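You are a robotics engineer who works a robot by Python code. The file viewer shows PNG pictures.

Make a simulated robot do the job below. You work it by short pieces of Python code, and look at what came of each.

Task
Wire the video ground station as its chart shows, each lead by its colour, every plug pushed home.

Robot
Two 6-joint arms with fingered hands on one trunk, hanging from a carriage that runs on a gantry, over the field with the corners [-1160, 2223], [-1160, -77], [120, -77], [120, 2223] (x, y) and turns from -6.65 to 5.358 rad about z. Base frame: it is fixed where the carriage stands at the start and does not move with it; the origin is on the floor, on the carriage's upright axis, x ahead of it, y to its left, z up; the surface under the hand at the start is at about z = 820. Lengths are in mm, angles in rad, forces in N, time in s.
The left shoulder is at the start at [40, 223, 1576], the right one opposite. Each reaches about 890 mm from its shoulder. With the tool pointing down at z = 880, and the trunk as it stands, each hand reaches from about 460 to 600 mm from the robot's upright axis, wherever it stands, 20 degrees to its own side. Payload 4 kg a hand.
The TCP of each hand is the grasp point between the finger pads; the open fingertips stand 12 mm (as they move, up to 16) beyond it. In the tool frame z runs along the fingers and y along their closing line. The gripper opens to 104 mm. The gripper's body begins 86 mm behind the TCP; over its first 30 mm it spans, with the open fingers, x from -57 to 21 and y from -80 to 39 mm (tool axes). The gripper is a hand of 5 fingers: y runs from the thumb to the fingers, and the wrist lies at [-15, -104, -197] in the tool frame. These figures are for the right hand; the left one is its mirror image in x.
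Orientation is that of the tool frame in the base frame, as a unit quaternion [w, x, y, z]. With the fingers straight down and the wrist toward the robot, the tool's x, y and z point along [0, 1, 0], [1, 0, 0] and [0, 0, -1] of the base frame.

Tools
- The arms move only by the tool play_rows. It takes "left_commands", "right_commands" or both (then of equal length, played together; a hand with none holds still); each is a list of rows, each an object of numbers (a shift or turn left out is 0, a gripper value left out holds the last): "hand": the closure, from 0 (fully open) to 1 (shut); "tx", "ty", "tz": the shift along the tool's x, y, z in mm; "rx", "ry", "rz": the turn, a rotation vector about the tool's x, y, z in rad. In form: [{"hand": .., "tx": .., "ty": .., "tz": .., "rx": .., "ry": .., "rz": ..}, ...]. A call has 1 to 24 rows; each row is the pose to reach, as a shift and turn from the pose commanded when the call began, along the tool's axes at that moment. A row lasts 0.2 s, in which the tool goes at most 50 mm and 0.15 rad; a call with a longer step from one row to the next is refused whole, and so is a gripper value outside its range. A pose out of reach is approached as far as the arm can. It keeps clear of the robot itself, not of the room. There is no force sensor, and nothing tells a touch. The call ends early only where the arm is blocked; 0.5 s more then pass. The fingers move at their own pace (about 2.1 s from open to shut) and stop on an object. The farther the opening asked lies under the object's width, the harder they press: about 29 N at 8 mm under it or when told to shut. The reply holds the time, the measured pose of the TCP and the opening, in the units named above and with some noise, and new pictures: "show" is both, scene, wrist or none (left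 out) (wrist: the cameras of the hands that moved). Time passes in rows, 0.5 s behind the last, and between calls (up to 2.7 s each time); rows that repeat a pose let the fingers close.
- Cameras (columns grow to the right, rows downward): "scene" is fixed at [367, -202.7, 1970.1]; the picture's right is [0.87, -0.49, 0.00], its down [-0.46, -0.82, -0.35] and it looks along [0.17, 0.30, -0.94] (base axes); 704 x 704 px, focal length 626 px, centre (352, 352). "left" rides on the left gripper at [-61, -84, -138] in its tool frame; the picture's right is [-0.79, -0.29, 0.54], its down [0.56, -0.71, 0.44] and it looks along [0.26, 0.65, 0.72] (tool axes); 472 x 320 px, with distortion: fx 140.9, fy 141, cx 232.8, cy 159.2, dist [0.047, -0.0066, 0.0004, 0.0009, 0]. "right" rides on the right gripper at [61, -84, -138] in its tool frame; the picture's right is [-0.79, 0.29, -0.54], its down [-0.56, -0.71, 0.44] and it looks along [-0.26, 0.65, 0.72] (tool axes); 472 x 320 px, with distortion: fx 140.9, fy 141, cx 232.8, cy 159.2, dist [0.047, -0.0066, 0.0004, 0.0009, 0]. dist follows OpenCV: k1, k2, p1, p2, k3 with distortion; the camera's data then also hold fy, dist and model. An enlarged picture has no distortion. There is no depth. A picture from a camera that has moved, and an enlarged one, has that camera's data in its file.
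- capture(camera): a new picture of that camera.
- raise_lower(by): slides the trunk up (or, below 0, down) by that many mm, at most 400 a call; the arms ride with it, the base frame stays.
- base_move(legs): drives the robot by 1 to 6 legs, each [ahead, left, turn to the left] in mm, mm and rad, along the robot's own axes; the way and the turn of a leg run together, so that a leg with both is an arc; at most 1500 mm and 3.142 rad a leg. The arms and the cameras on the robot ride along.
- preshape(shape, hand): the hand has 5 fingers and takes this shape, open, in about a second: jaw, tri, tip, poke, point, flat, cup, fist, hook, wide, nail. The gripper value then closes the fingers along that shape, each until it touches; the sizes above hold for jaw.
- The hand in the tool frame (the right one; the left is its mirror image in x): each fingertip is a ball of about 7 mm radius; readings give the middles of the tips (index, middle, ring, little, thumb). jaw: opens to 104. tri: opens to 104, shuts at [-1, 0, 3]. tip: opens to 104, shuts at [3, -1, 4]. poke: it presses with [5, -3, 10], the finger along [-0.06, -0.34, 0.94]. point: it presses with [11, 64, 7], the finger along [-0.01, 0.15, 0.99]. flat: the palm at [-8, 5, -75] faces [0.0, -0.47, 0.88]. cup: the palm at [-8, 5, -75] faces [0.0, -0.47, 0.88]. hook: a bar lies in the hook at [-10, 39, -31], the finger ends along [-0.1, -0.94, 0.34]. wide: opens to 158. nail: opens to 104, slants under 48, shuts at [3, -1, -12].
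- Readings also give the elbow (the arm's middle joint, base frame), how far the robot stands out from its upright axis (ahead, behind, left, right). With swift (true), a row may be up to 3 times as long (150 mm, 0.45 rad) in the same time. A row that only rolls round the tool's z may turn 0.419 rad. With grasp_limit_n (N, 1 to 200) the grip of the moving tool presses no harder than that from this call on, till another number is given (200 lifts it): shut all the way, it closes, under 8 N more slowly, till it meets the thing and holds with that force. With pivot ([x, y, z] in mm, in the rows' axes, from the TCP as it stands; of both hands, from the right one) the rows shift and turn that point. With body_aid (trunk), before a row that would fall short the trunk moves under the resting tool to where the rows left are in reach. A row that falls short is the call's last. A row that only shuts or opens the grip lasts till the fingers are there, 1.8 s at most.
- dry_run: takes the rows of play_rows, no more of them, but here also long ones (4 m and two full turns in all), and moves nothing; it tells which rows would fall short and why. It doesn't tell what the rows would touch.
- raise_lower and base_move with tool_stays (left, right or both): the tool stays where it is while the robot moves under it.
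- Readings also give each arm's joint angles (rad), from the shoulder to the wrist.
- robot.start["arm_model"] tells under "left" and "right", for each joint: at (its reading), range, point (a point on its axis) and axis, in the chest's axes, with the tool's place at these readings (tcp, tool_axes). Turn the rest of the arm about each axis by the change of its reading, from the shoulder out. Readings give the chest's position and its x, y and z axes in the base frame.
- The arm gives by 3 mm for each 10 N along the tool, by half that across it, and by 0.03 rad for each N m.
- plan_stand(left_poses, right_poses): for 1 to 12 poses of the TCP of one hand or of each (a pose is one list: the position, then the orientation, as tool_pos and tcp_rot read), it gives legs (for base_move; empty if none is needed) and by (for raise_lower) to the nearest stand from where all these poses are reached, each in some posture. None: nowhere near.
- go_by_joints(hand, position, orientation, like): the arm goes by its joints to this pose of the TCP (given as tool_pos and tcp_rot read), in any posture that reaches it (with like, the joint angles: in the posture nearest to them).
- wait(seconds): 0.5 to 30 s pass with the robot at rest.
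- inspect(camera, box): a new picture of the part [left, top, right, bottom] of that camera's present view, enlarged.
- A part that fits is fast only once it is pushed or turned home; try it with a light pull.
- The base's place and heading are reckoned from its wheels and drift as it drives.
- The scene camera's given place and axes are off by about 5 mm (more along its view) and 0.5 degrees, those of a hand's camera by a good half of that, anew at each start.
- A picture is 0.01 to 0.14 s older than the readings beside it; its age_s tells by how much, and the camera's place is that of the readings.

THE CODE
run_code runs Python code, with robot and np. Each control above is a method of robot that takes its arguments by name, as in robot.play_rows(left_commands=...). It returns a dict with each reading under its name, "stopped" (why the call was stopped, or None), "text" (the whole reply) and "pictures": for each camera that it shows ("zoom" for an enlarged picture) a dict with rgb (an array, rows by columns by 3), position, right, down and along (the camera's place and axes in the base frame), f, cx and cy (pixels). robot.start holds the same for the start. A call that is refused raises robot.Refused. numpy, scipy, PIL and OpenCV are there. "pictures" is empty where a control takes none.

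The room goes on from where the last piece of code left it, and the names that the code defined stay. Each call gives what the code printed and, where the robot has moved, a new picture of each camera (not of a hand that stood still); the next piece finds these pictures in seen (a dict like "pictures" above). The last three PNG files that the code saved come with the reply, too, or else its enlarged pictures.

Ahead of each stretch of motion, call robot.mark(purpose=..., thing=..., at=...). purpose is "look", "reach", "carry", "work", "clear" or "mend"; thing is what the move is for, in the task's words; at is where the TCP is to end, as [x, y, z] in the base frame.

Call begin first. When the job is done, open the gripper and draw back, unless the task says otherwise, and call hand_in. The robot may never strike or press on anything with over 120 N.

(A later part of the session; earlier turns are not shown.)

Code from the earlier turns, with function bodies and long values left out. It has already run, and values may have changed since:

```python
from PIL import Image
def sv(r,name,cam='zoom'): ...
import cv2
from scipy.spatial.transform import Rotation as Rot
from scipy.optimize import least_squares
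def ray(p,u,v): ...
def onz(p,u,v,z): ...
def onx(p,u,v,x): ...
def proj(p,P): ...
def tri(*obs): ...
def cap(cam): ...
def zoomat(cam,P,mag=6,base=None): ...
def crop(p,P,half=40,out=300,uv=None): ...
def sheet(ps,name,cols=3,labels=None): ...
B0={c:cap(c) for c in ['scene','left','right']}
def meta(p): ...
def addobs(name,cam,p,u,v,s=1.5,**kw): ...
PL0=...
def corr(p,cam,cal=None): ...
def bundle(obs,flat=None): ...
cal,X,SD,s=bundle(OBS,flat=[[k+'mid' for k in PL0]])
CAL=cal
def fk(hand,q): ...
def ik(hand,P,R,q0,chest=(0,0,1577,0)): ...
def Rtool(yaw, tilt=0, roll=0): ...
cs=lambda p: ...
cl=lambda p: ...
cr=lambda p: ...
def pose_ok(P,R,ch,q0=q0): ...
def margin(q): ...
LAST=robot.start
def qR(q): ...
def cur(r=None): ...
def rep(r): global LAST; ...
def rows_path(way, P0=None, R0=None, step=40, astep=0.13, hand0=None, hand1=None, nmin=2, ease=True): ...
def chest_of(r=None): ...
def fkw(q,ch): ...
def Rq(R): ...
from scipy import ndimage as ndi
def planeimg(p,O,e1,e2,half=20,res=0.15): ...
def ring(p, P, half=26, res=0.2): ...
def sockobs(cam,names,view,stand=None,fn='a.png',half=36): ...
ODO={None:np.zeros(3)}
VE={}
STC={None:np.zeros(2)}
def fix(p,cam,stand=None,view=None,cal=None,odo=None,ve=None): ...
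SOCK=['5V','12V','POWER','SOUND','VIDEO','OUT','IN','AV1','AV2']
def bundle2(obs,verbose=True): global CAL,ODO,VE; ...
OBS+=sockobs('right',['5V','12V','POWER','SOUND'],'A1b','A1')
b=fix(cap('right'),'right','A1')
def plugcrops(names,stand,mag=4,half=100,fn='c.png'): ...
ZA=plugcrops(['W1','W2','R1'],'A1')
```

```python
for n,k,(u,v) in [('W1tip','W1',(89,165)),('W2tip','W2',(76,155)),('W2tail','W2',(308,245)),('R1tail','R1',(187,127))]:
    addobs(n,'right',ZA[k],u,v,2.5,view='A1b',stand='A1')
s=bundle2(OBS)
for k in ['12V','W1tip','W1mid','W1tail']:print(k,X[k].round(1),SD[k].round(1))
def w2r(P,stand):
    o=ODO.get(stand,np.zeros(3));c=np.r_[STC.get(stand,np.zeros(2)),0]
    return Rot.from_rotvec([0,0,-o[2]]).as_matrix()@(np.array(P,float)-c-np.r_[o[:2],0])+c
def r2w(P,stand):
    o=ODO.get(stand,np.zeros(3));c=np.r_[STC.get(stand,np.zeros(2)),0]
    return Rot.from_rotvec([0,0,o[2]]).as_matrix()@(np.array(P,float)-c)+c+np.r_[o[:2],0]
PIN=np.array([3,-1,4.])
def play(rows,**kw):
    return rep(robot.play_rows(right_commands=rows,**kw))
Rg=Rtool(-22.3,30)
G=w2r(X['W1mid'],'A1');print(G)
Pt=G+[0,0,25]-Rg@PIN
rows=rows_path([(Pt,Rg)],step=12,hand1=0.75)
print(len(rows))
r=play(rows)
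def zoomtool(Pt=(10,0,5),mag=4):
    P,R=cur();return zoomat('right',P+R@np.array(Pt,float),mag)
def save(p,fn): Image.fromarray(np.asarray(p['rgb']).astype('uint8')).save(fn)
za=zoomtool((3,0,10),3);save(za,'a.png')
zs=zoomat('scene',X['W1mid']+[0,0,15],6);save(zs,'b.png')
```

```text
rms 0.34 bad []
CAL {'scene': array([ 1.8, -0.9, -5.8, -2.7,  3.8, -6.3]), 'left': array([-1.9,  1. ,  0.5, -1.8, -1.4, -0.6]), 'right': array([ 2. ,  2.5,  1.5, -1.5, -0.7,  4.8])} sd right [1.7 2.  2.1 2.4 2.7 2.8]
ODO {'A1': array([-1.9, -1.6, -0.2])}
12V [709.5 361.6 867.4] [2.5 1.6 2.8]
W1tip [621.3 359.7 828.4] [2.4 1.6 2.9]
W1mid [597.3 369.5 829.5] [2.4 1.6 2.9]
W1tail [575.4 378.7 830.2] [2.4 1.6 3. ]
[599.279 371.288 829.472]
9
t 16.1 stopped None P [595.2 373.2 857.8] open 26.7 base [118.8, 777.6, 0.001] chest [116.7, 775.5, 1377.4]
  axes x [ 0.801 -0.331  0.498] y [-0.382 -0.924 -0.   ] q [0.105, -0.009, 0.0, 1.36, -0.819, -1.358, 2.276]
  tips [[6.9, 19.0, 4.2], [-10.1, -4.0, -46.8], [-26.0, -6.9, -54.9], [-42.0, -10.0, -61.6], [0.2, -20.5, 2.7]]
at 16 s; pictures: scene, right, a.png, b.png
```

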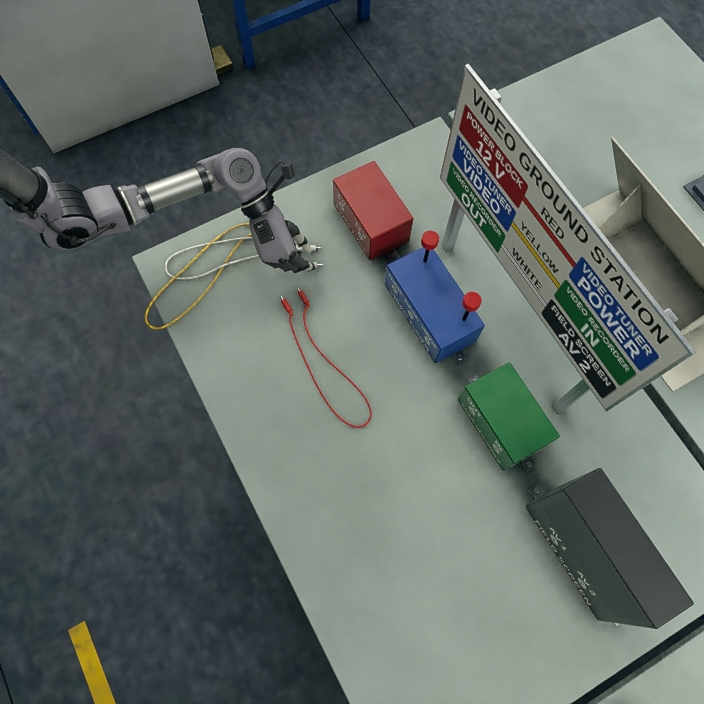

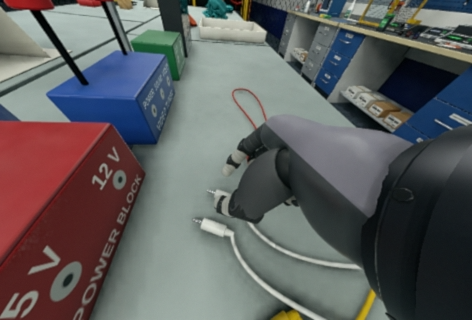

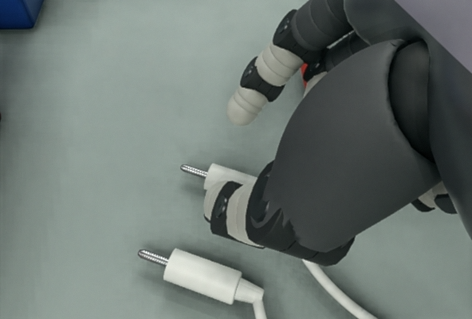

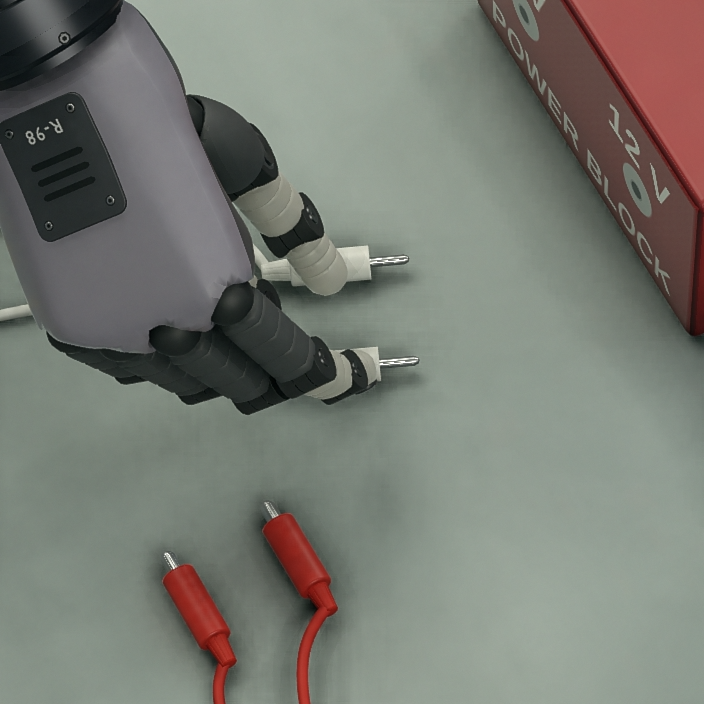

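```python
OBS+=sockobs('right',['5V','12V','POWER','SOUND'],'A1c','A1')
ZA=plugcrops(['W1','W2'],'A1',half=130)
P,R=cur();Pw=r2w(P,'A1')
def totool(p,u,v,xt):
    o,d=ray(cs(p),u,v);o=R.T@(o-Pw);d=R.T@d;return (o+d*(xt-o[0])/d[0]).round(),d.round(2)
for nm,u,v,xt in [('iMCP',235,303,12),('iPIP',308,372,9),('mMCP',175,335,-10),('mPIP',255,398,-10),('rPIP',197,390,-29),('lPIP',130,368,-48),('thumbtip',324,273,0)]:print(nm,totool(zs,u,v,xt))
print(proj(cs(zs),Pw+R@np.array([0.2,-20.5,2.7])),proj(cs(zs),Pw+R@np.array([6.9,19,4.2])))
zz=zoomat('scene',Pw+R@np.array([55,-84,-138]),6);save(zz,'b.png');print(proj(cs(zz),Pw+R@np.array([61,-84,-138])),zz['f'],np.linalg.norm(Pw+R@np.array([61,-84,-138])-zz['position']))
```

```text
5V [ 0.   0.  -1.7] [10.17, 10.23]
12V [ 0.  -0.  -1.6] [10.04, 10.11]
POWER [ 0.   0.1 -1.6] [10.07, 10.01]
SOUND [ 0.   0.6 -1.5] [9.98, 9.94]
W1 [array([ 88., 167.]), array([200., 200.]), array([306., 233.])]
W2 [array([ 73., 157.]), array([200., 200.]), array([318., 242.])]
iMCP (array([ 12.,  26., -73.]), array([-0.46, -0.49,  0.74]))
iPIP (array([  9.,  31., -27.]), array([-0.45, -0.47,  0.76]))
mMCP (array([-10.,  31., -75.]), array([-0.48, -0.48,  0.73]))
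mPIP (array([-10.,  36., -31.]), array([-0.46, -0.47,  0.75]))
rPIP (array([-29.,  28., -36.]), array([-0.48, -0.47,  0.74]))
lPIP (array([-48.,  17., -46.]), array([-0.49, -0.48,  0.73]))
thumbtip (array([  0., -23.,   5.]), array([-0.44, -0.5 ,  0.75]))
[321.206 277.175] [351.028 375.19 ]
[355.915 338.237] 3732.7 1190.7651924269135
at 16 s; pictures: a.png, c.png, b.png
```

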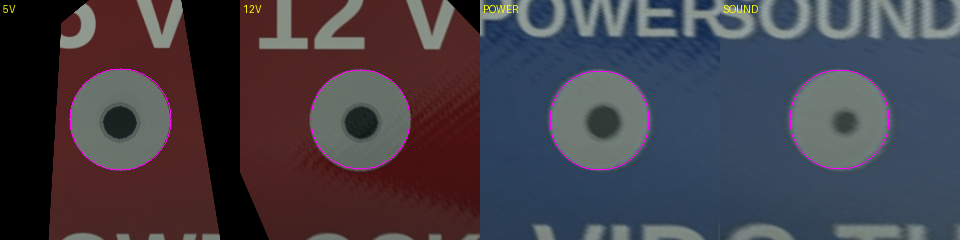

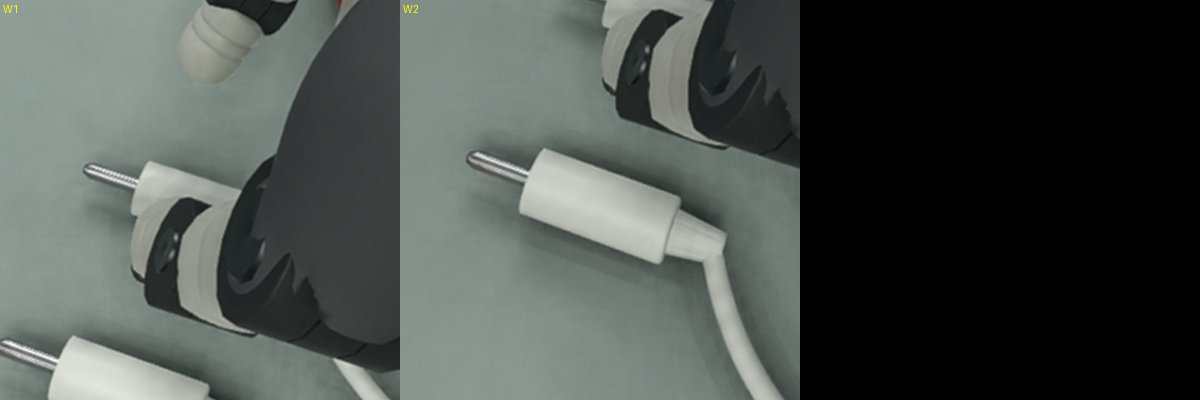

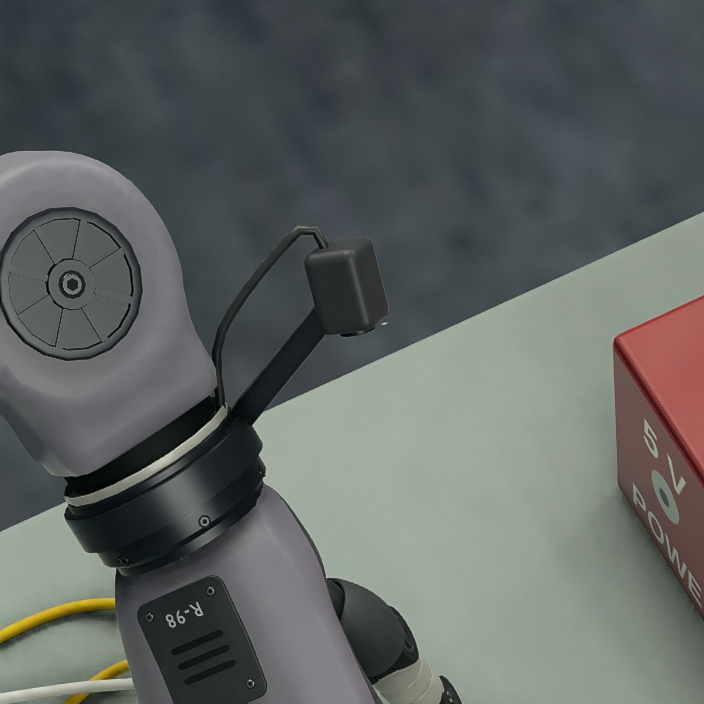

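```python
for n,k,(u,v) in [('W1tip','W1',(90,170)),('W2tip','W2',(74,159)),('W2mid','W2',(200,205)),('W2tail','W2',(315,247))]:
    addobs(n,'right',ZA[k],u,v,2.5,view='A1c',stand='A1')
s=bundle2(OBS)
for k in ['12V','W1tip','W1mid','W1tail']:print(k,X[k].round(1),SD[k].round(1))
PIN=np.array([3.25,-0.85,3.6]);NN=np.array([6.1,25.7,1.4]);NN/=np.linalg.norm(NN)
def Fgrip(th):
    e1=np.array([1.,0,0]);e1-=NN*(e1@NN);e1/=np.linalg.norm(e1);e2=np.cross(e1,NN)
    a=np.cos(np.radians(th))*e1+np.sin(np.radians(th))*e2
    return np.c_[a,-NN,np.cross(a,-NN)]   # tool-frame directions of: plug axis, left, up
def Rgrip(yaw,th=36): return Rot.from_euler('z',yaw,degrees=True).as_matrix()@Fgrip(th).T
print(Fgrip(36),Rgrip(0)@(np.array([63,-84,-138])-PIN))
Rg=Rgrip(-22.3)
G=w2r(X['W1mid'],'A1');ax=np.array([np.cos(np.radians(-22.3)),np.sin(np.radians(-22.3)),0])
G=G-1.0*ax
robot.mark(purpose='reach',thing='white lead, first plug',at=[float(v) for v in G])
rows=rows_path([(G+[0,0,14]-Rg@PIN,Rg),(G+[0,0,1.5]-Rg@PIN,Rg)],step=6,astep=0.1)
print(len(rows),robot.dry_run(right_commands=rows)['text'])
```

```text
rms 0.36 bad []
CAL {'scene': array([ 1.7, -0.6, -9.2, -2.7,  4.4, -6.6]), 'left': array([-2.5,  1.9,  0.5, -2. , -1.5, -0.7]), 'right': array([ 2.1,  2.4,  2.2, -1.4, -0.5,  4.6])} sd right [1.7 2.  2.2 1.9 2.6 2.7]
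ODO {'A1': array([-0.9,  0.5, -0.3])}
12V [710.9 362.7 865.1] [2.5 1.5 2.5]
W1tip [622.1 360.7 826. ] [2.4 1.5 2.6]
W1mid [598.1 370.7 826.8] [2.4 1.5 2.6]
W1tail [576.1 379.8 827.6] [2.4 1.5 2.7]
[[ 0.787 -0.231  0.572]
 [-0.218 -0.972 -0.091]
 [ 0.577 -0.053 -0.815]] [-16.485  74.504 157.2  ]
7 every row is in reach
right fingertips at the last pose, as now bent (base frame): [[589.0, 352.0, 827.0], [565.0, 393.0, 861.0], [552.0, 406.0, 859.0], [540.0, 418.0, 856.0], [607.0, 388.0, 828.0]]
at 16 s; pictures: scene
```

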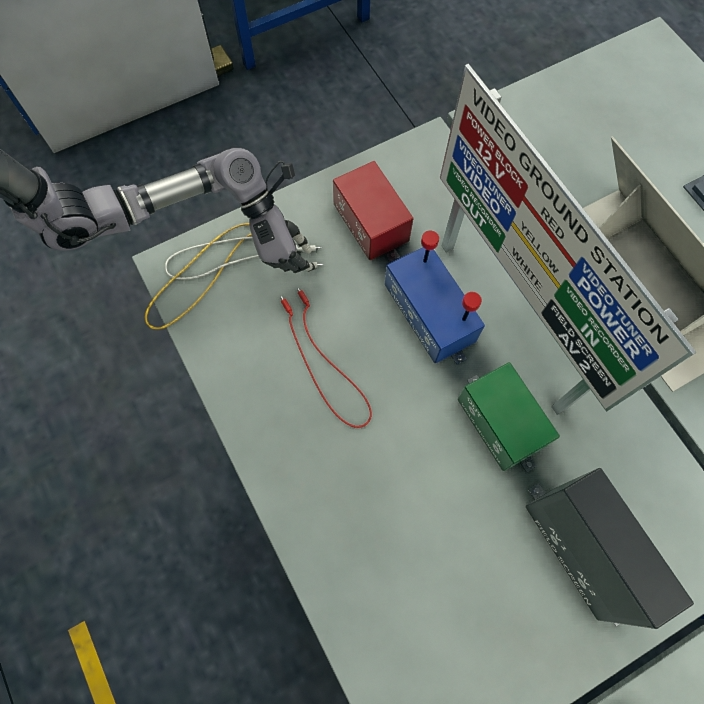

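```python
print('target',G+[0,0,1.5]-Rg@PIN)
r=play(rows)
def tipsw(r=None):
    r=LAST if r is None else r
    P,R=cur(r);t=np.array(r['right_fingertips']);return P+t@R.T
print(tipsw()[[0,4]])
za=zoomtool((6,0,8),4);save(za,'a.png')
zs=zoomat('scene',X['W1mid'],6);save(zs,'b.png')
```

```text
target [593.765 372.656 829.323]
t 17.7 stopped None P [594.6 372.5 830.2] open 27.0 base [118.8, 777.6, 0.001] chest [116.7, 775.4, 1377.4]
  axes x [ 0.64  -0.513  0.573] y [-0.569 -0.817 -0.095] q [0.145, -0.019, 0.0, 1.216, -0.824, -1.36, 2.601]
  tips [[6.9, 19.0, 4.2], [-10.1, -4.0, -46.8], [-26.3, -8.0, -54.7], [-42.0, -10.0, -61.6], [0.2, -20.5, 2.7]]
[[590.368 352.333 828.925]
 [607.791 388.423 830.065]]
at 18 s; pictures: scene, right, a.png, b.png
```

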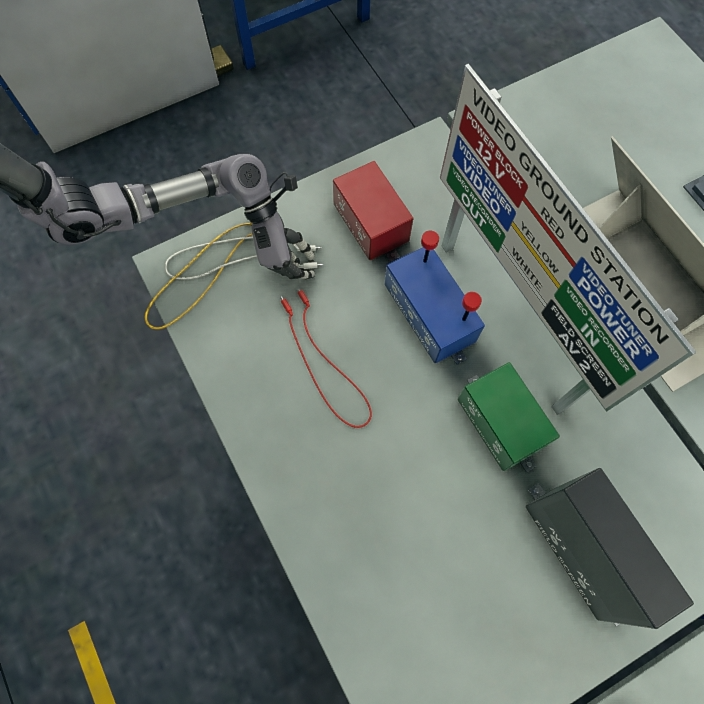

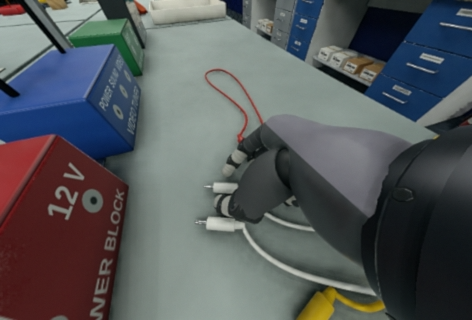

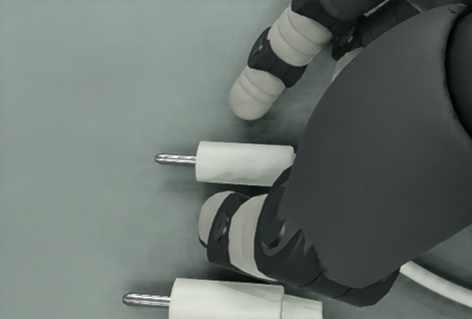

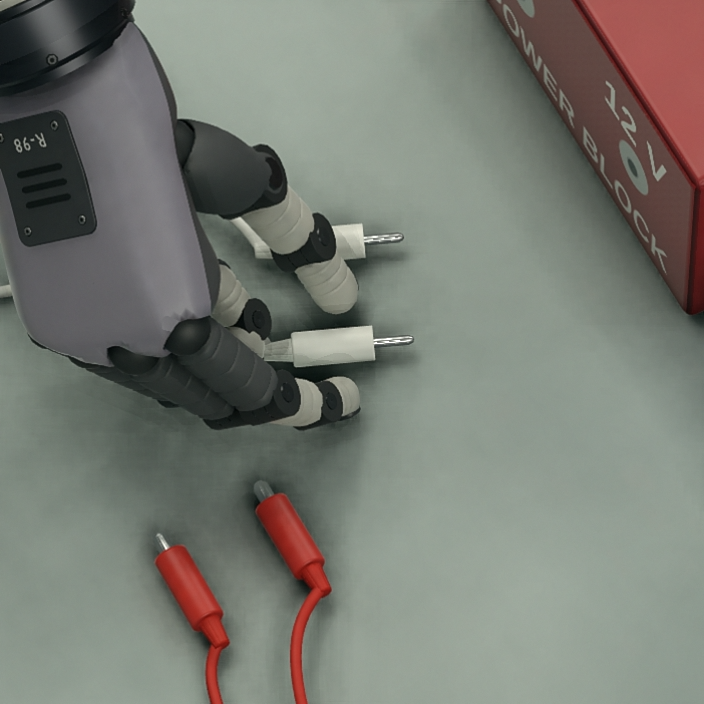

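```python
OBS+=sockobs('right',['12V','POWER','SOUND'],'A1d','A1')
addobs('W1tip','right',za,161,159,1.5,view='A1d',stand='A1')
addobs('W1mid','right',za,246,163,2,view='A1d',stand='A1')
addobs('W2tip','right',za,129,299,1.5,view='A1d',stand='A1')
s=bundle2(OBS)
for k in ['12V','W1tip','W1mid','W1tail']:print(k,X[k].round(1),SD[k].round(1))
def marks(p,Ps,fn,rad=None,scale=2):
    im=cv2.resize(np.asarray(p['rgb']).astype('uint8'),None,fx=scale,fy=scale,interpolation=cv2.INTER_CUBIC)
    for i,P in enumerate(Ps):
        uv=(proj(p,P)+0.5)*scale-0.5;c=(int(round(uv[0])),int(round(uv[1])))
        cv2.drawMarker(im,c,(255,0,255),cv2.MARKER_CROSS,8,1)
        if rad is not None and rad[i]>0:
            cv2.circle(im,c,int(round(rad[i]*scale*p['f']/((np.array(P)-p['position'])@p['along']))),(0,255,255),1)
    if fn:Image.fromarray(im).save(fn)
    return {'rgb':im}
tw=[r2w(t,'A1') for t in tipsw()[[0,4]]]
marks(fix(za,'right','A1','A1d'),tw+[X['W1mid'],X['W1tip']],'a.png',[7,7,6,1.75])
marks(crop(cs(zs),X['W1mid'],110,440),tw+[X['W1mid'],X['W1tip']],'b.png',[7,7,6,1.75])
```

```text
12V [ 0.  -0.  -1.5] [10.22, 10.24]
POWER [ 0.  -0.8 -1.7] [10.09, 10.13]
SOUND [ 0.  -1.1 -1.7] [10.18, 10.02]
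rms 0.37 bad []
CAL {'scene': array([ 1.4, -0.4, -9.6, -3.3,  3.7, -6.3]), 'left': array([-2.2,  2.9,  0.2, -2.7, -0.9, -0.6]), 'right': array([ 1.3,  3.8,  1.9, -1.3, -0.4,  4.5])} sd right [1.4 1.7 2.1 1.8 2.5 2.7]
ODO {'A1': array([-2.8, -0.5, -0.3])}
12V [709.7 362.9 864.1] [2.2 1.3 2.3]
W1tip [620.8 360.9 825. ] [2.2 1.3 2.3]
W1mid [596.8 371.  825.8] [2.2 1.3 2.3]
W1tail [574.8 380.  826.6] [2.2 1.4 2.5]
at 18 s; pictures: a.png, b.png
```

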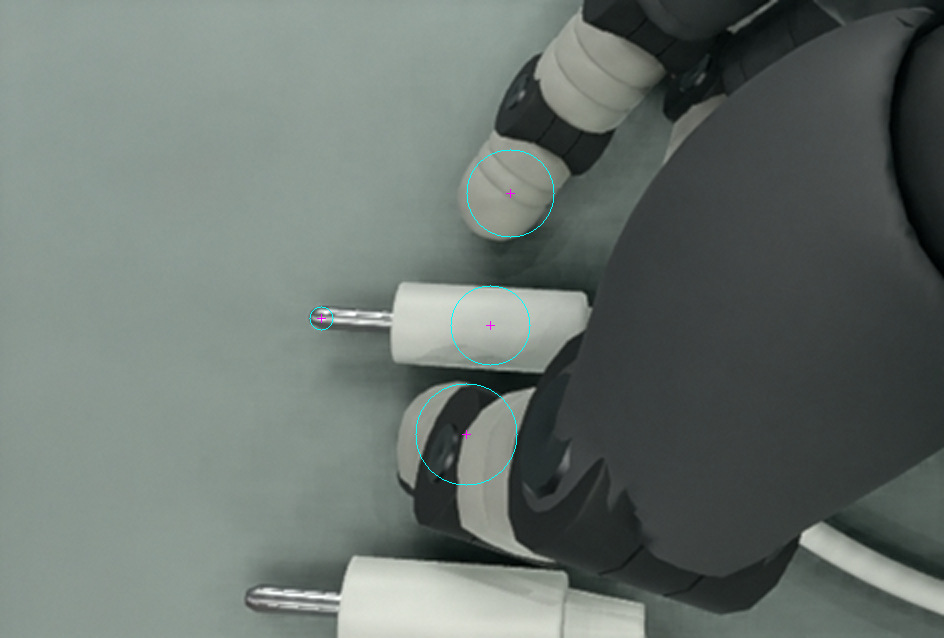

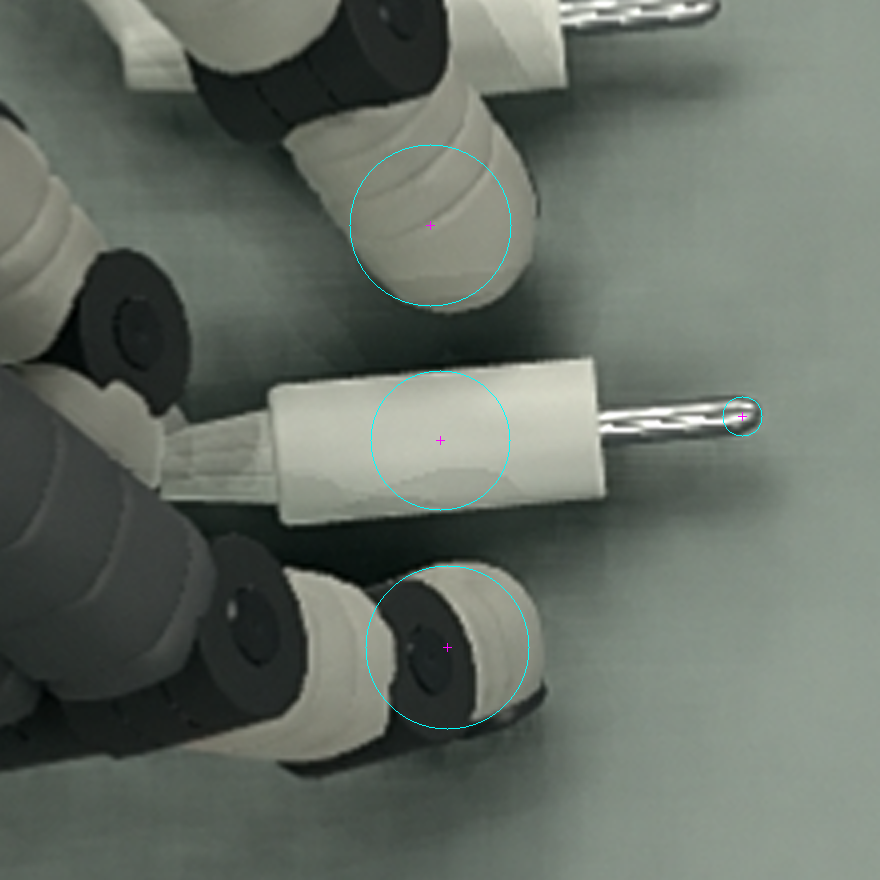

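```python
def rel(d,R=None,**kw):
    R=cur()[1] if R is None else R
    t=R.T@np.array(d,float);return dict(tx=float(t[0]),ty=float(t[1]),tz=float(t[2]),**kw)
d=[-0.6,0.5,-2.4]
r=play([rel(d),rel(d,hand=0.8),rel(d,hand=1.0)])
print(tipsw()[[0,4]])
za=zoomtool((6,0,8),4);zs=zoomat('scene',X['W1mid'],6)
tw=[r2w(t,'A1') for t in tipsw()[[0,4]]]
marks(fix(za,'right','A1'),tw+[X['W1mid'],X['W1tip']],'a.png',[7,7,6,1.75])
marks(crop(cs(zs),X['W1mid'],110,440),tw+[X['W1mid'],X['W1tip']],'b.png',[7,7,6,1.75])
```

```text
t 19.1 stopped None P [595.  373.2 829.5] open 12.6 base [118.8, 777.6, 0.001] chest [117.1, 775.3, 1377.5]
  axes x [ 0.636 -0.514  0.576] y [-0.571 -0.815 -0.097] q [0.145, -0.021, 0.0, 1.215, -0.827, -1.356, 2.608]
  tips [[5.5, 4.3, 1.0], [-10.3, -3.8, -55.6], [-25.5, -6.5, -63.7], [-41.7, -9.5, -66.6], [0.5, -11.1, 0.7]]
[[596.565 366.602 831.438]
 [602.015 381.808 830.296]]
at 19 s; pictures: scene, right, a.png, b.png
```

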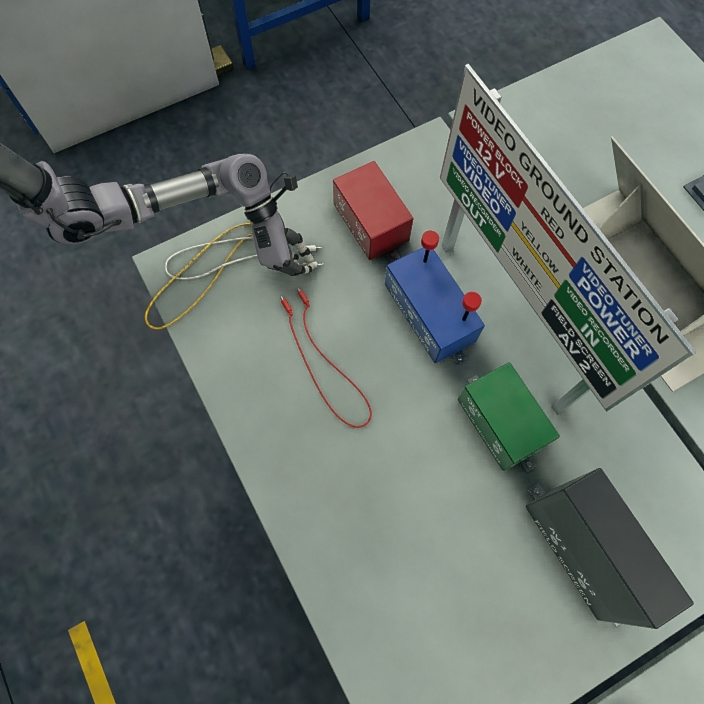

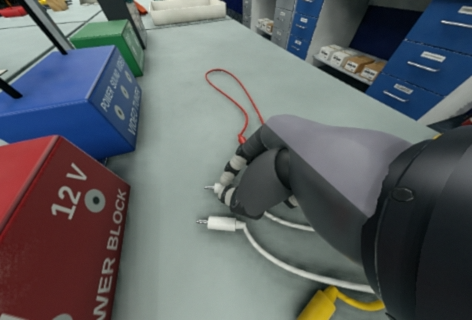

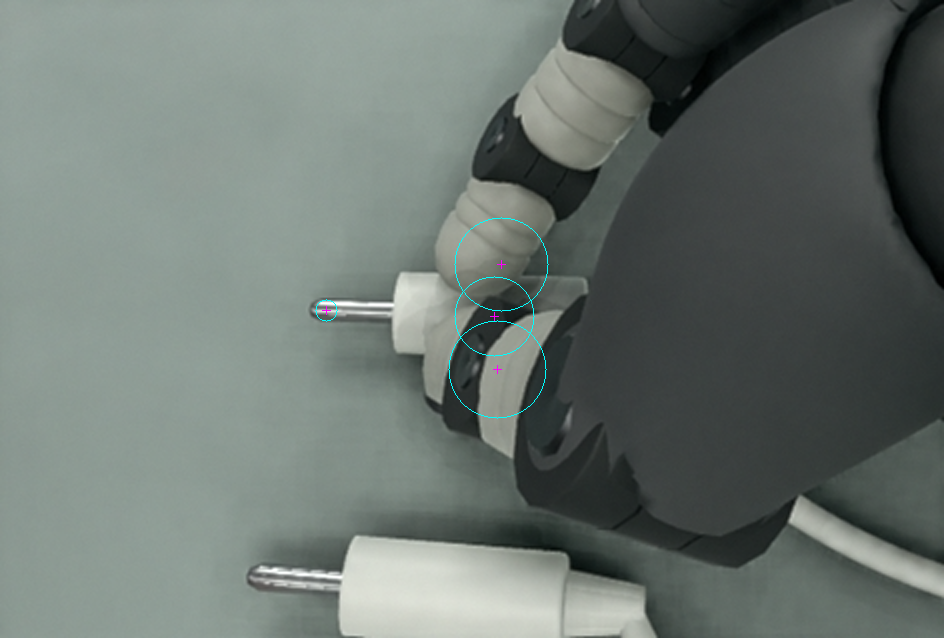

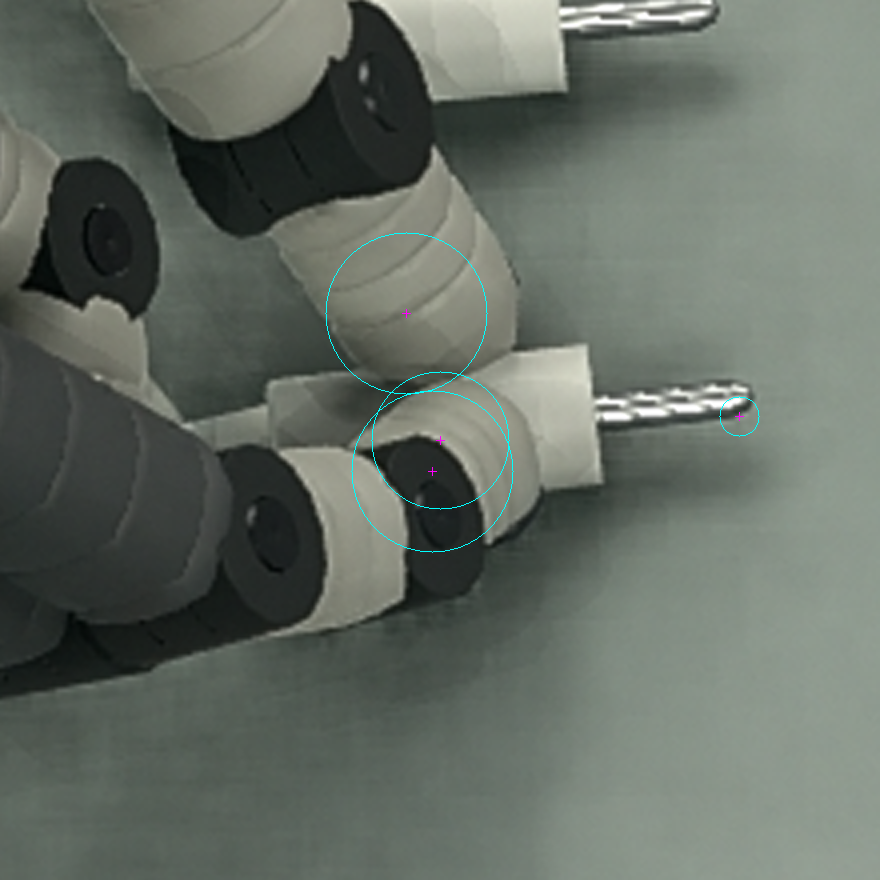

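```python
r=robot.capture(camera='right');print(r['text'])
za=zoomtool((8,0,8),6);zs=zoomat('scene',X['W1mid'],6)
marks(fix(za,'right','A1'),[],'a.png')
marks(crop(cs(zs),X['W1mid'],110,440),[],'b.png')
```

```text
taken
at 19 s; pictures: a.png, b.png
```

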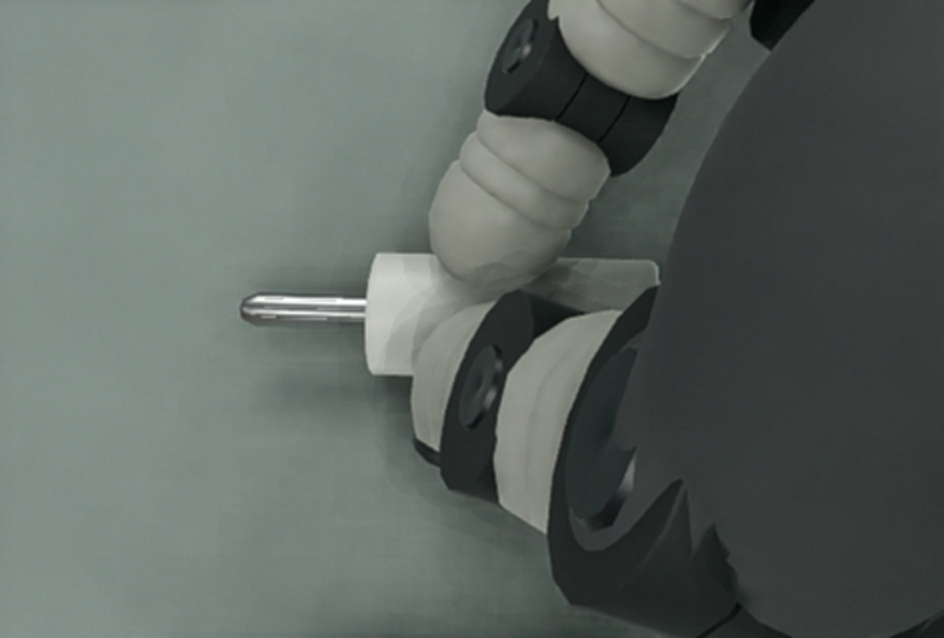

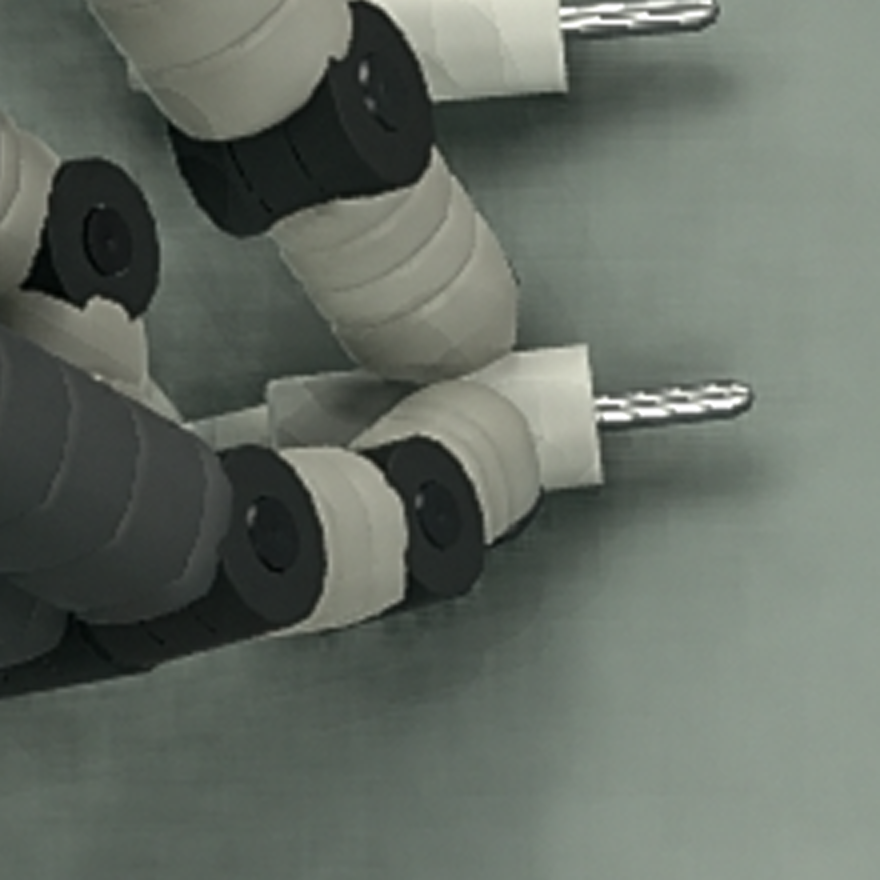

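```python
robot.mark(purpose='carry',thing='white lead, first plug',at=[595,373,860])
r=play([rel([0,0,z]) for z in (6,14,22,30)])
print(tipsw()[[0,4]])
P,R=cur()
za=zoomtool((8,0,8),6);zs=zoomat('scene',P,6)
tw=[r2w(t,'A1') for t in tipsw()[[0,4]]]
marks(fix(za,'right','A1'),tw,'a.png',[7,7])
marks(crop(cs(zs),P,110,440),tw,'b.png',[7,7])
```

```text
t 20.4 stopped None P [592.5 373.7 856.6] open 1.7 base [118.8, 777.6, 0.001] chest [116.7, 775.4, 1377.4]
  axes x [ 0.641 -0.515  0.569] y [-0.571 -0.816 -0.094] q [0.133, -0.023, 0.0, 1.318, -0.815, -1.422, 2.532]
  tips [[5.2, 6.8, 4.9], [-9.7, -3.6, -47.7], [-26.3, -6.4, -56.2], [-41.8, -9.9, -62.1], [-0.2, -8.8, 3.0]]
[[594.466 364.182 854.915]
 [598.932 380.188 854.865]]
at 20 s; pictures: scene, right, a.png, b.png
```

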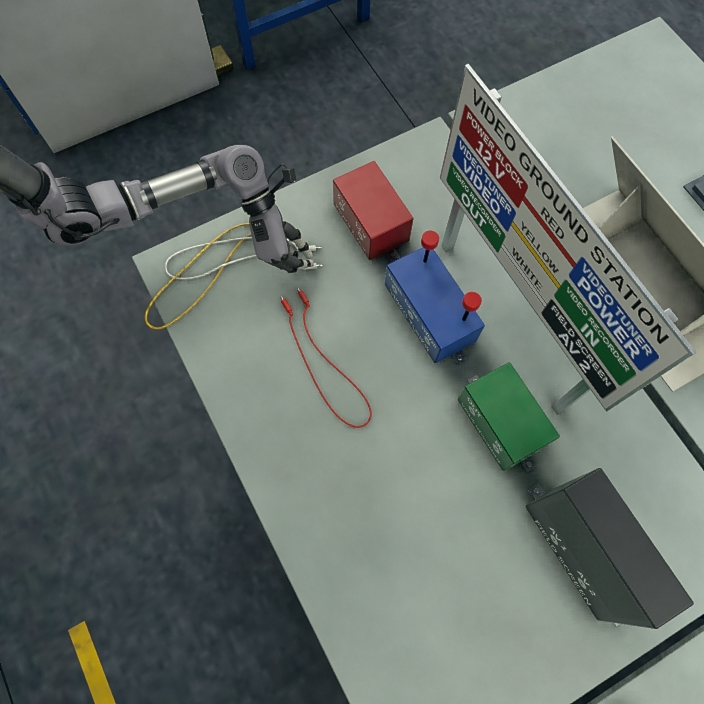

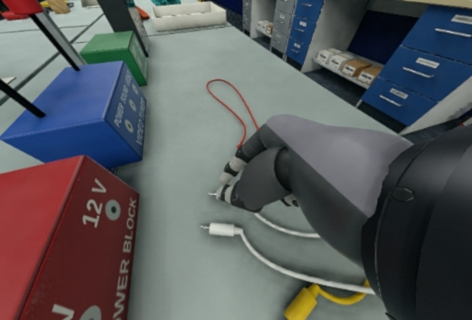

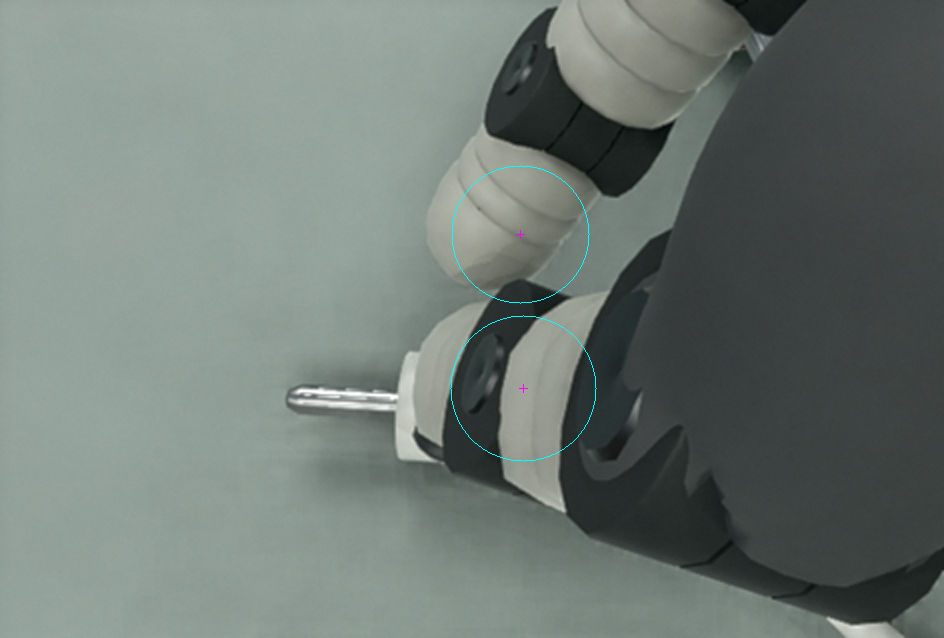

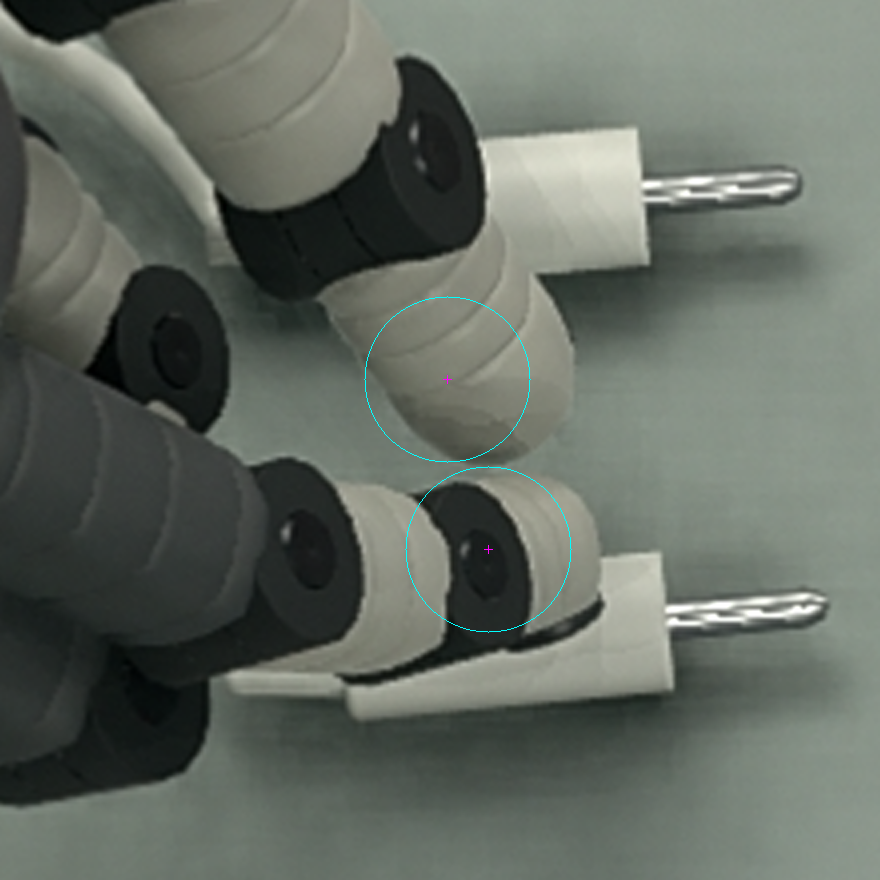

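```python
robot.mark(purpose='mend',thing='white lead, first plug',at=[594,373,840])
r=rep(robot.preshape(shape='nail',hand='right'))
r=play([rel([0,0,0],hand=1-23/104)])
print(tipsw()[[0,4]])
P,R=cur()
za=zoomtool((8,0,0),4);zs=zoomat('scene',P,6)
tw=[r2w(t,'A1') for t in tipsw()[[0,4]]]
marks(fix(za,'right','A1'),tw,'a.png',[7,7])
marks(crop(cs(zs),P,130,440),tw,'b.png',[7,7])
```

```text
t 21.3 stopped None P [592.5 373.8 856.4] open 95.8 base [118.8, 777.6, 0.001] chest [116.7, 775.5, 1377.4]
  axes x [ 0.641 -0.515  0.569] y [-0.571 -0.816 -0.094] q [0.133, -0.023, 0.0, 1.318, -0.815, -1.422, 2.534]
  tips [[10.6, 53.0, 4.3], [-10.5, -3.2, -46.9], [-26.3, -6.4, -56.2], [-41.8, -9.9, -62.1], [0.0, -56.5, 2.1]]
t 23.7 stopped None P [592.6 373.8 856.4] open 22.5 base [118.8, 777.6, 0.001] chest [116.7, 775.5, 1377.4]
  axes x [ 0.641 -0.515  0.569] y [-0.571 -0.816 -0.094] q [0.133, -0.023, 0.0, 1.318, -0.815, -1.421, 2.534]
  tips [[7.1, 16.5, -12.3], [-10.5, -3.2, -46.9], [-25.9, -7.0, -55.3], [-41.8, -9.9, -62.1], [1.3, -19.7, -13.3]]
[[581.431 359.938 868.932]
 [597.859 392.716 869.862]]
at 24 s; pictures: scene, right, a.png, b.png
```

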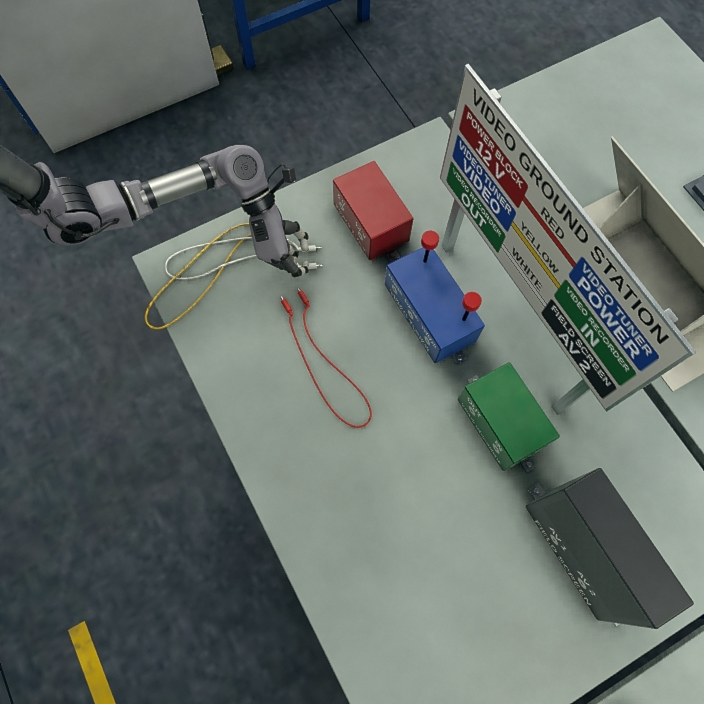

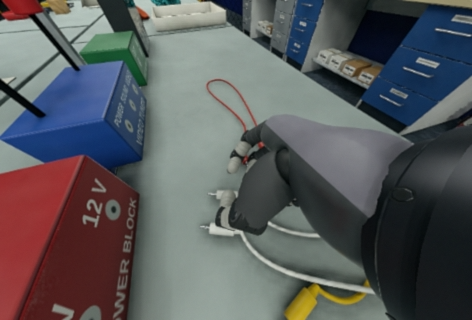

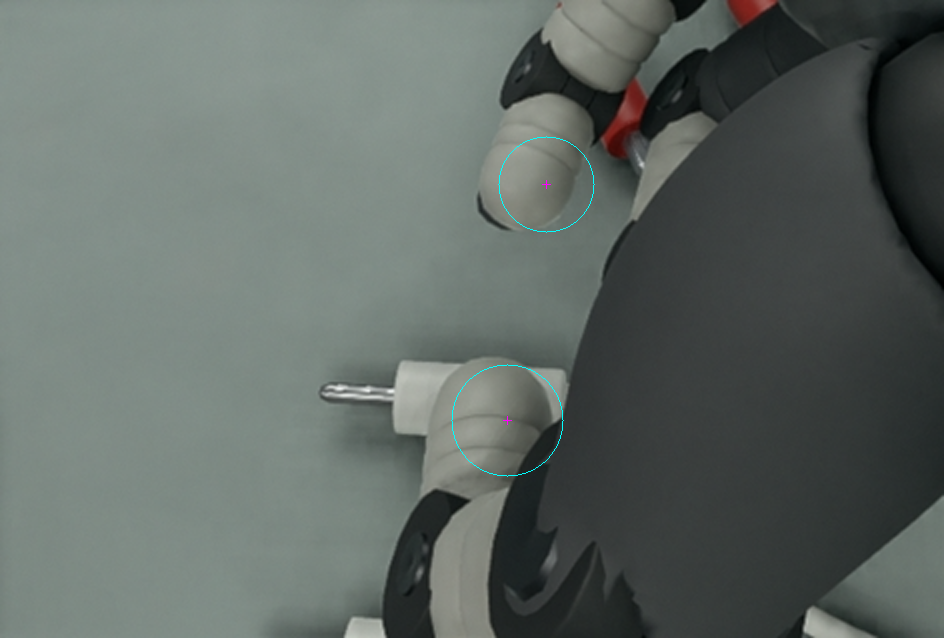

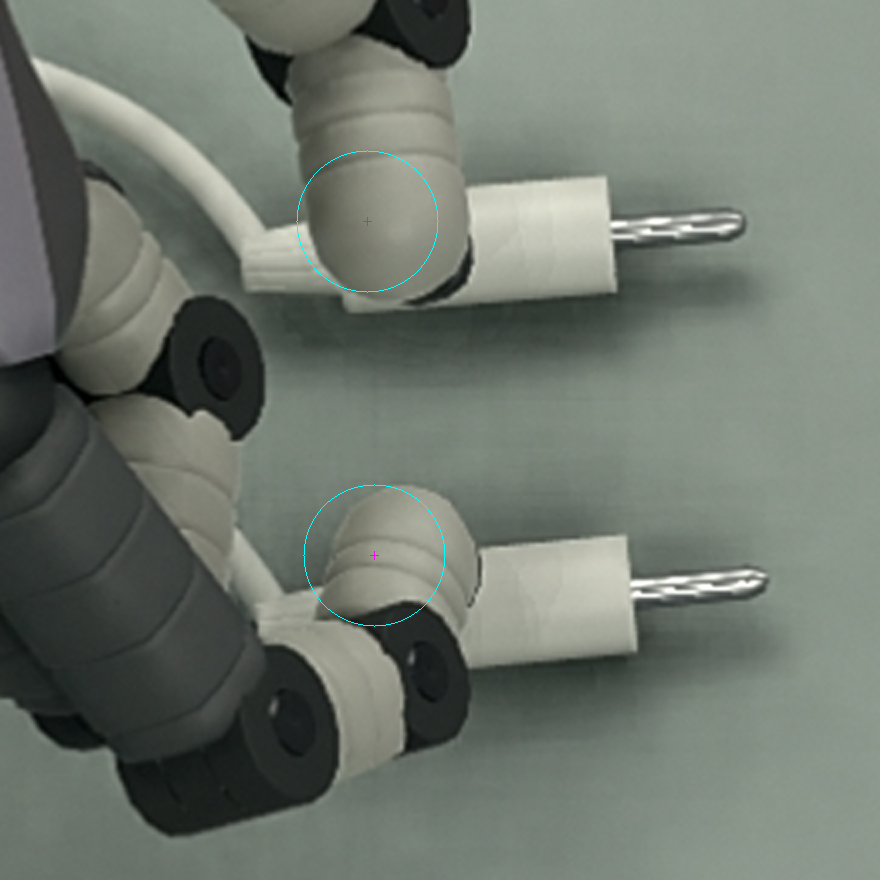

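```python
P,R=cur();Pw=r2w(P,'A1')
za=zoomtool((5,-5,-15),3);zs=zoomat('scene',Pw+R@np.array([0,0,-20]),6)
hA=crop(za,None,150,900,uv=(256,160));hS=crop(zs,None,180,900,uv=(352,340))
save(hA,'a.png');save(hS,'b.png')
```

```text
at 24 s; pictures: a.png, b.png
```

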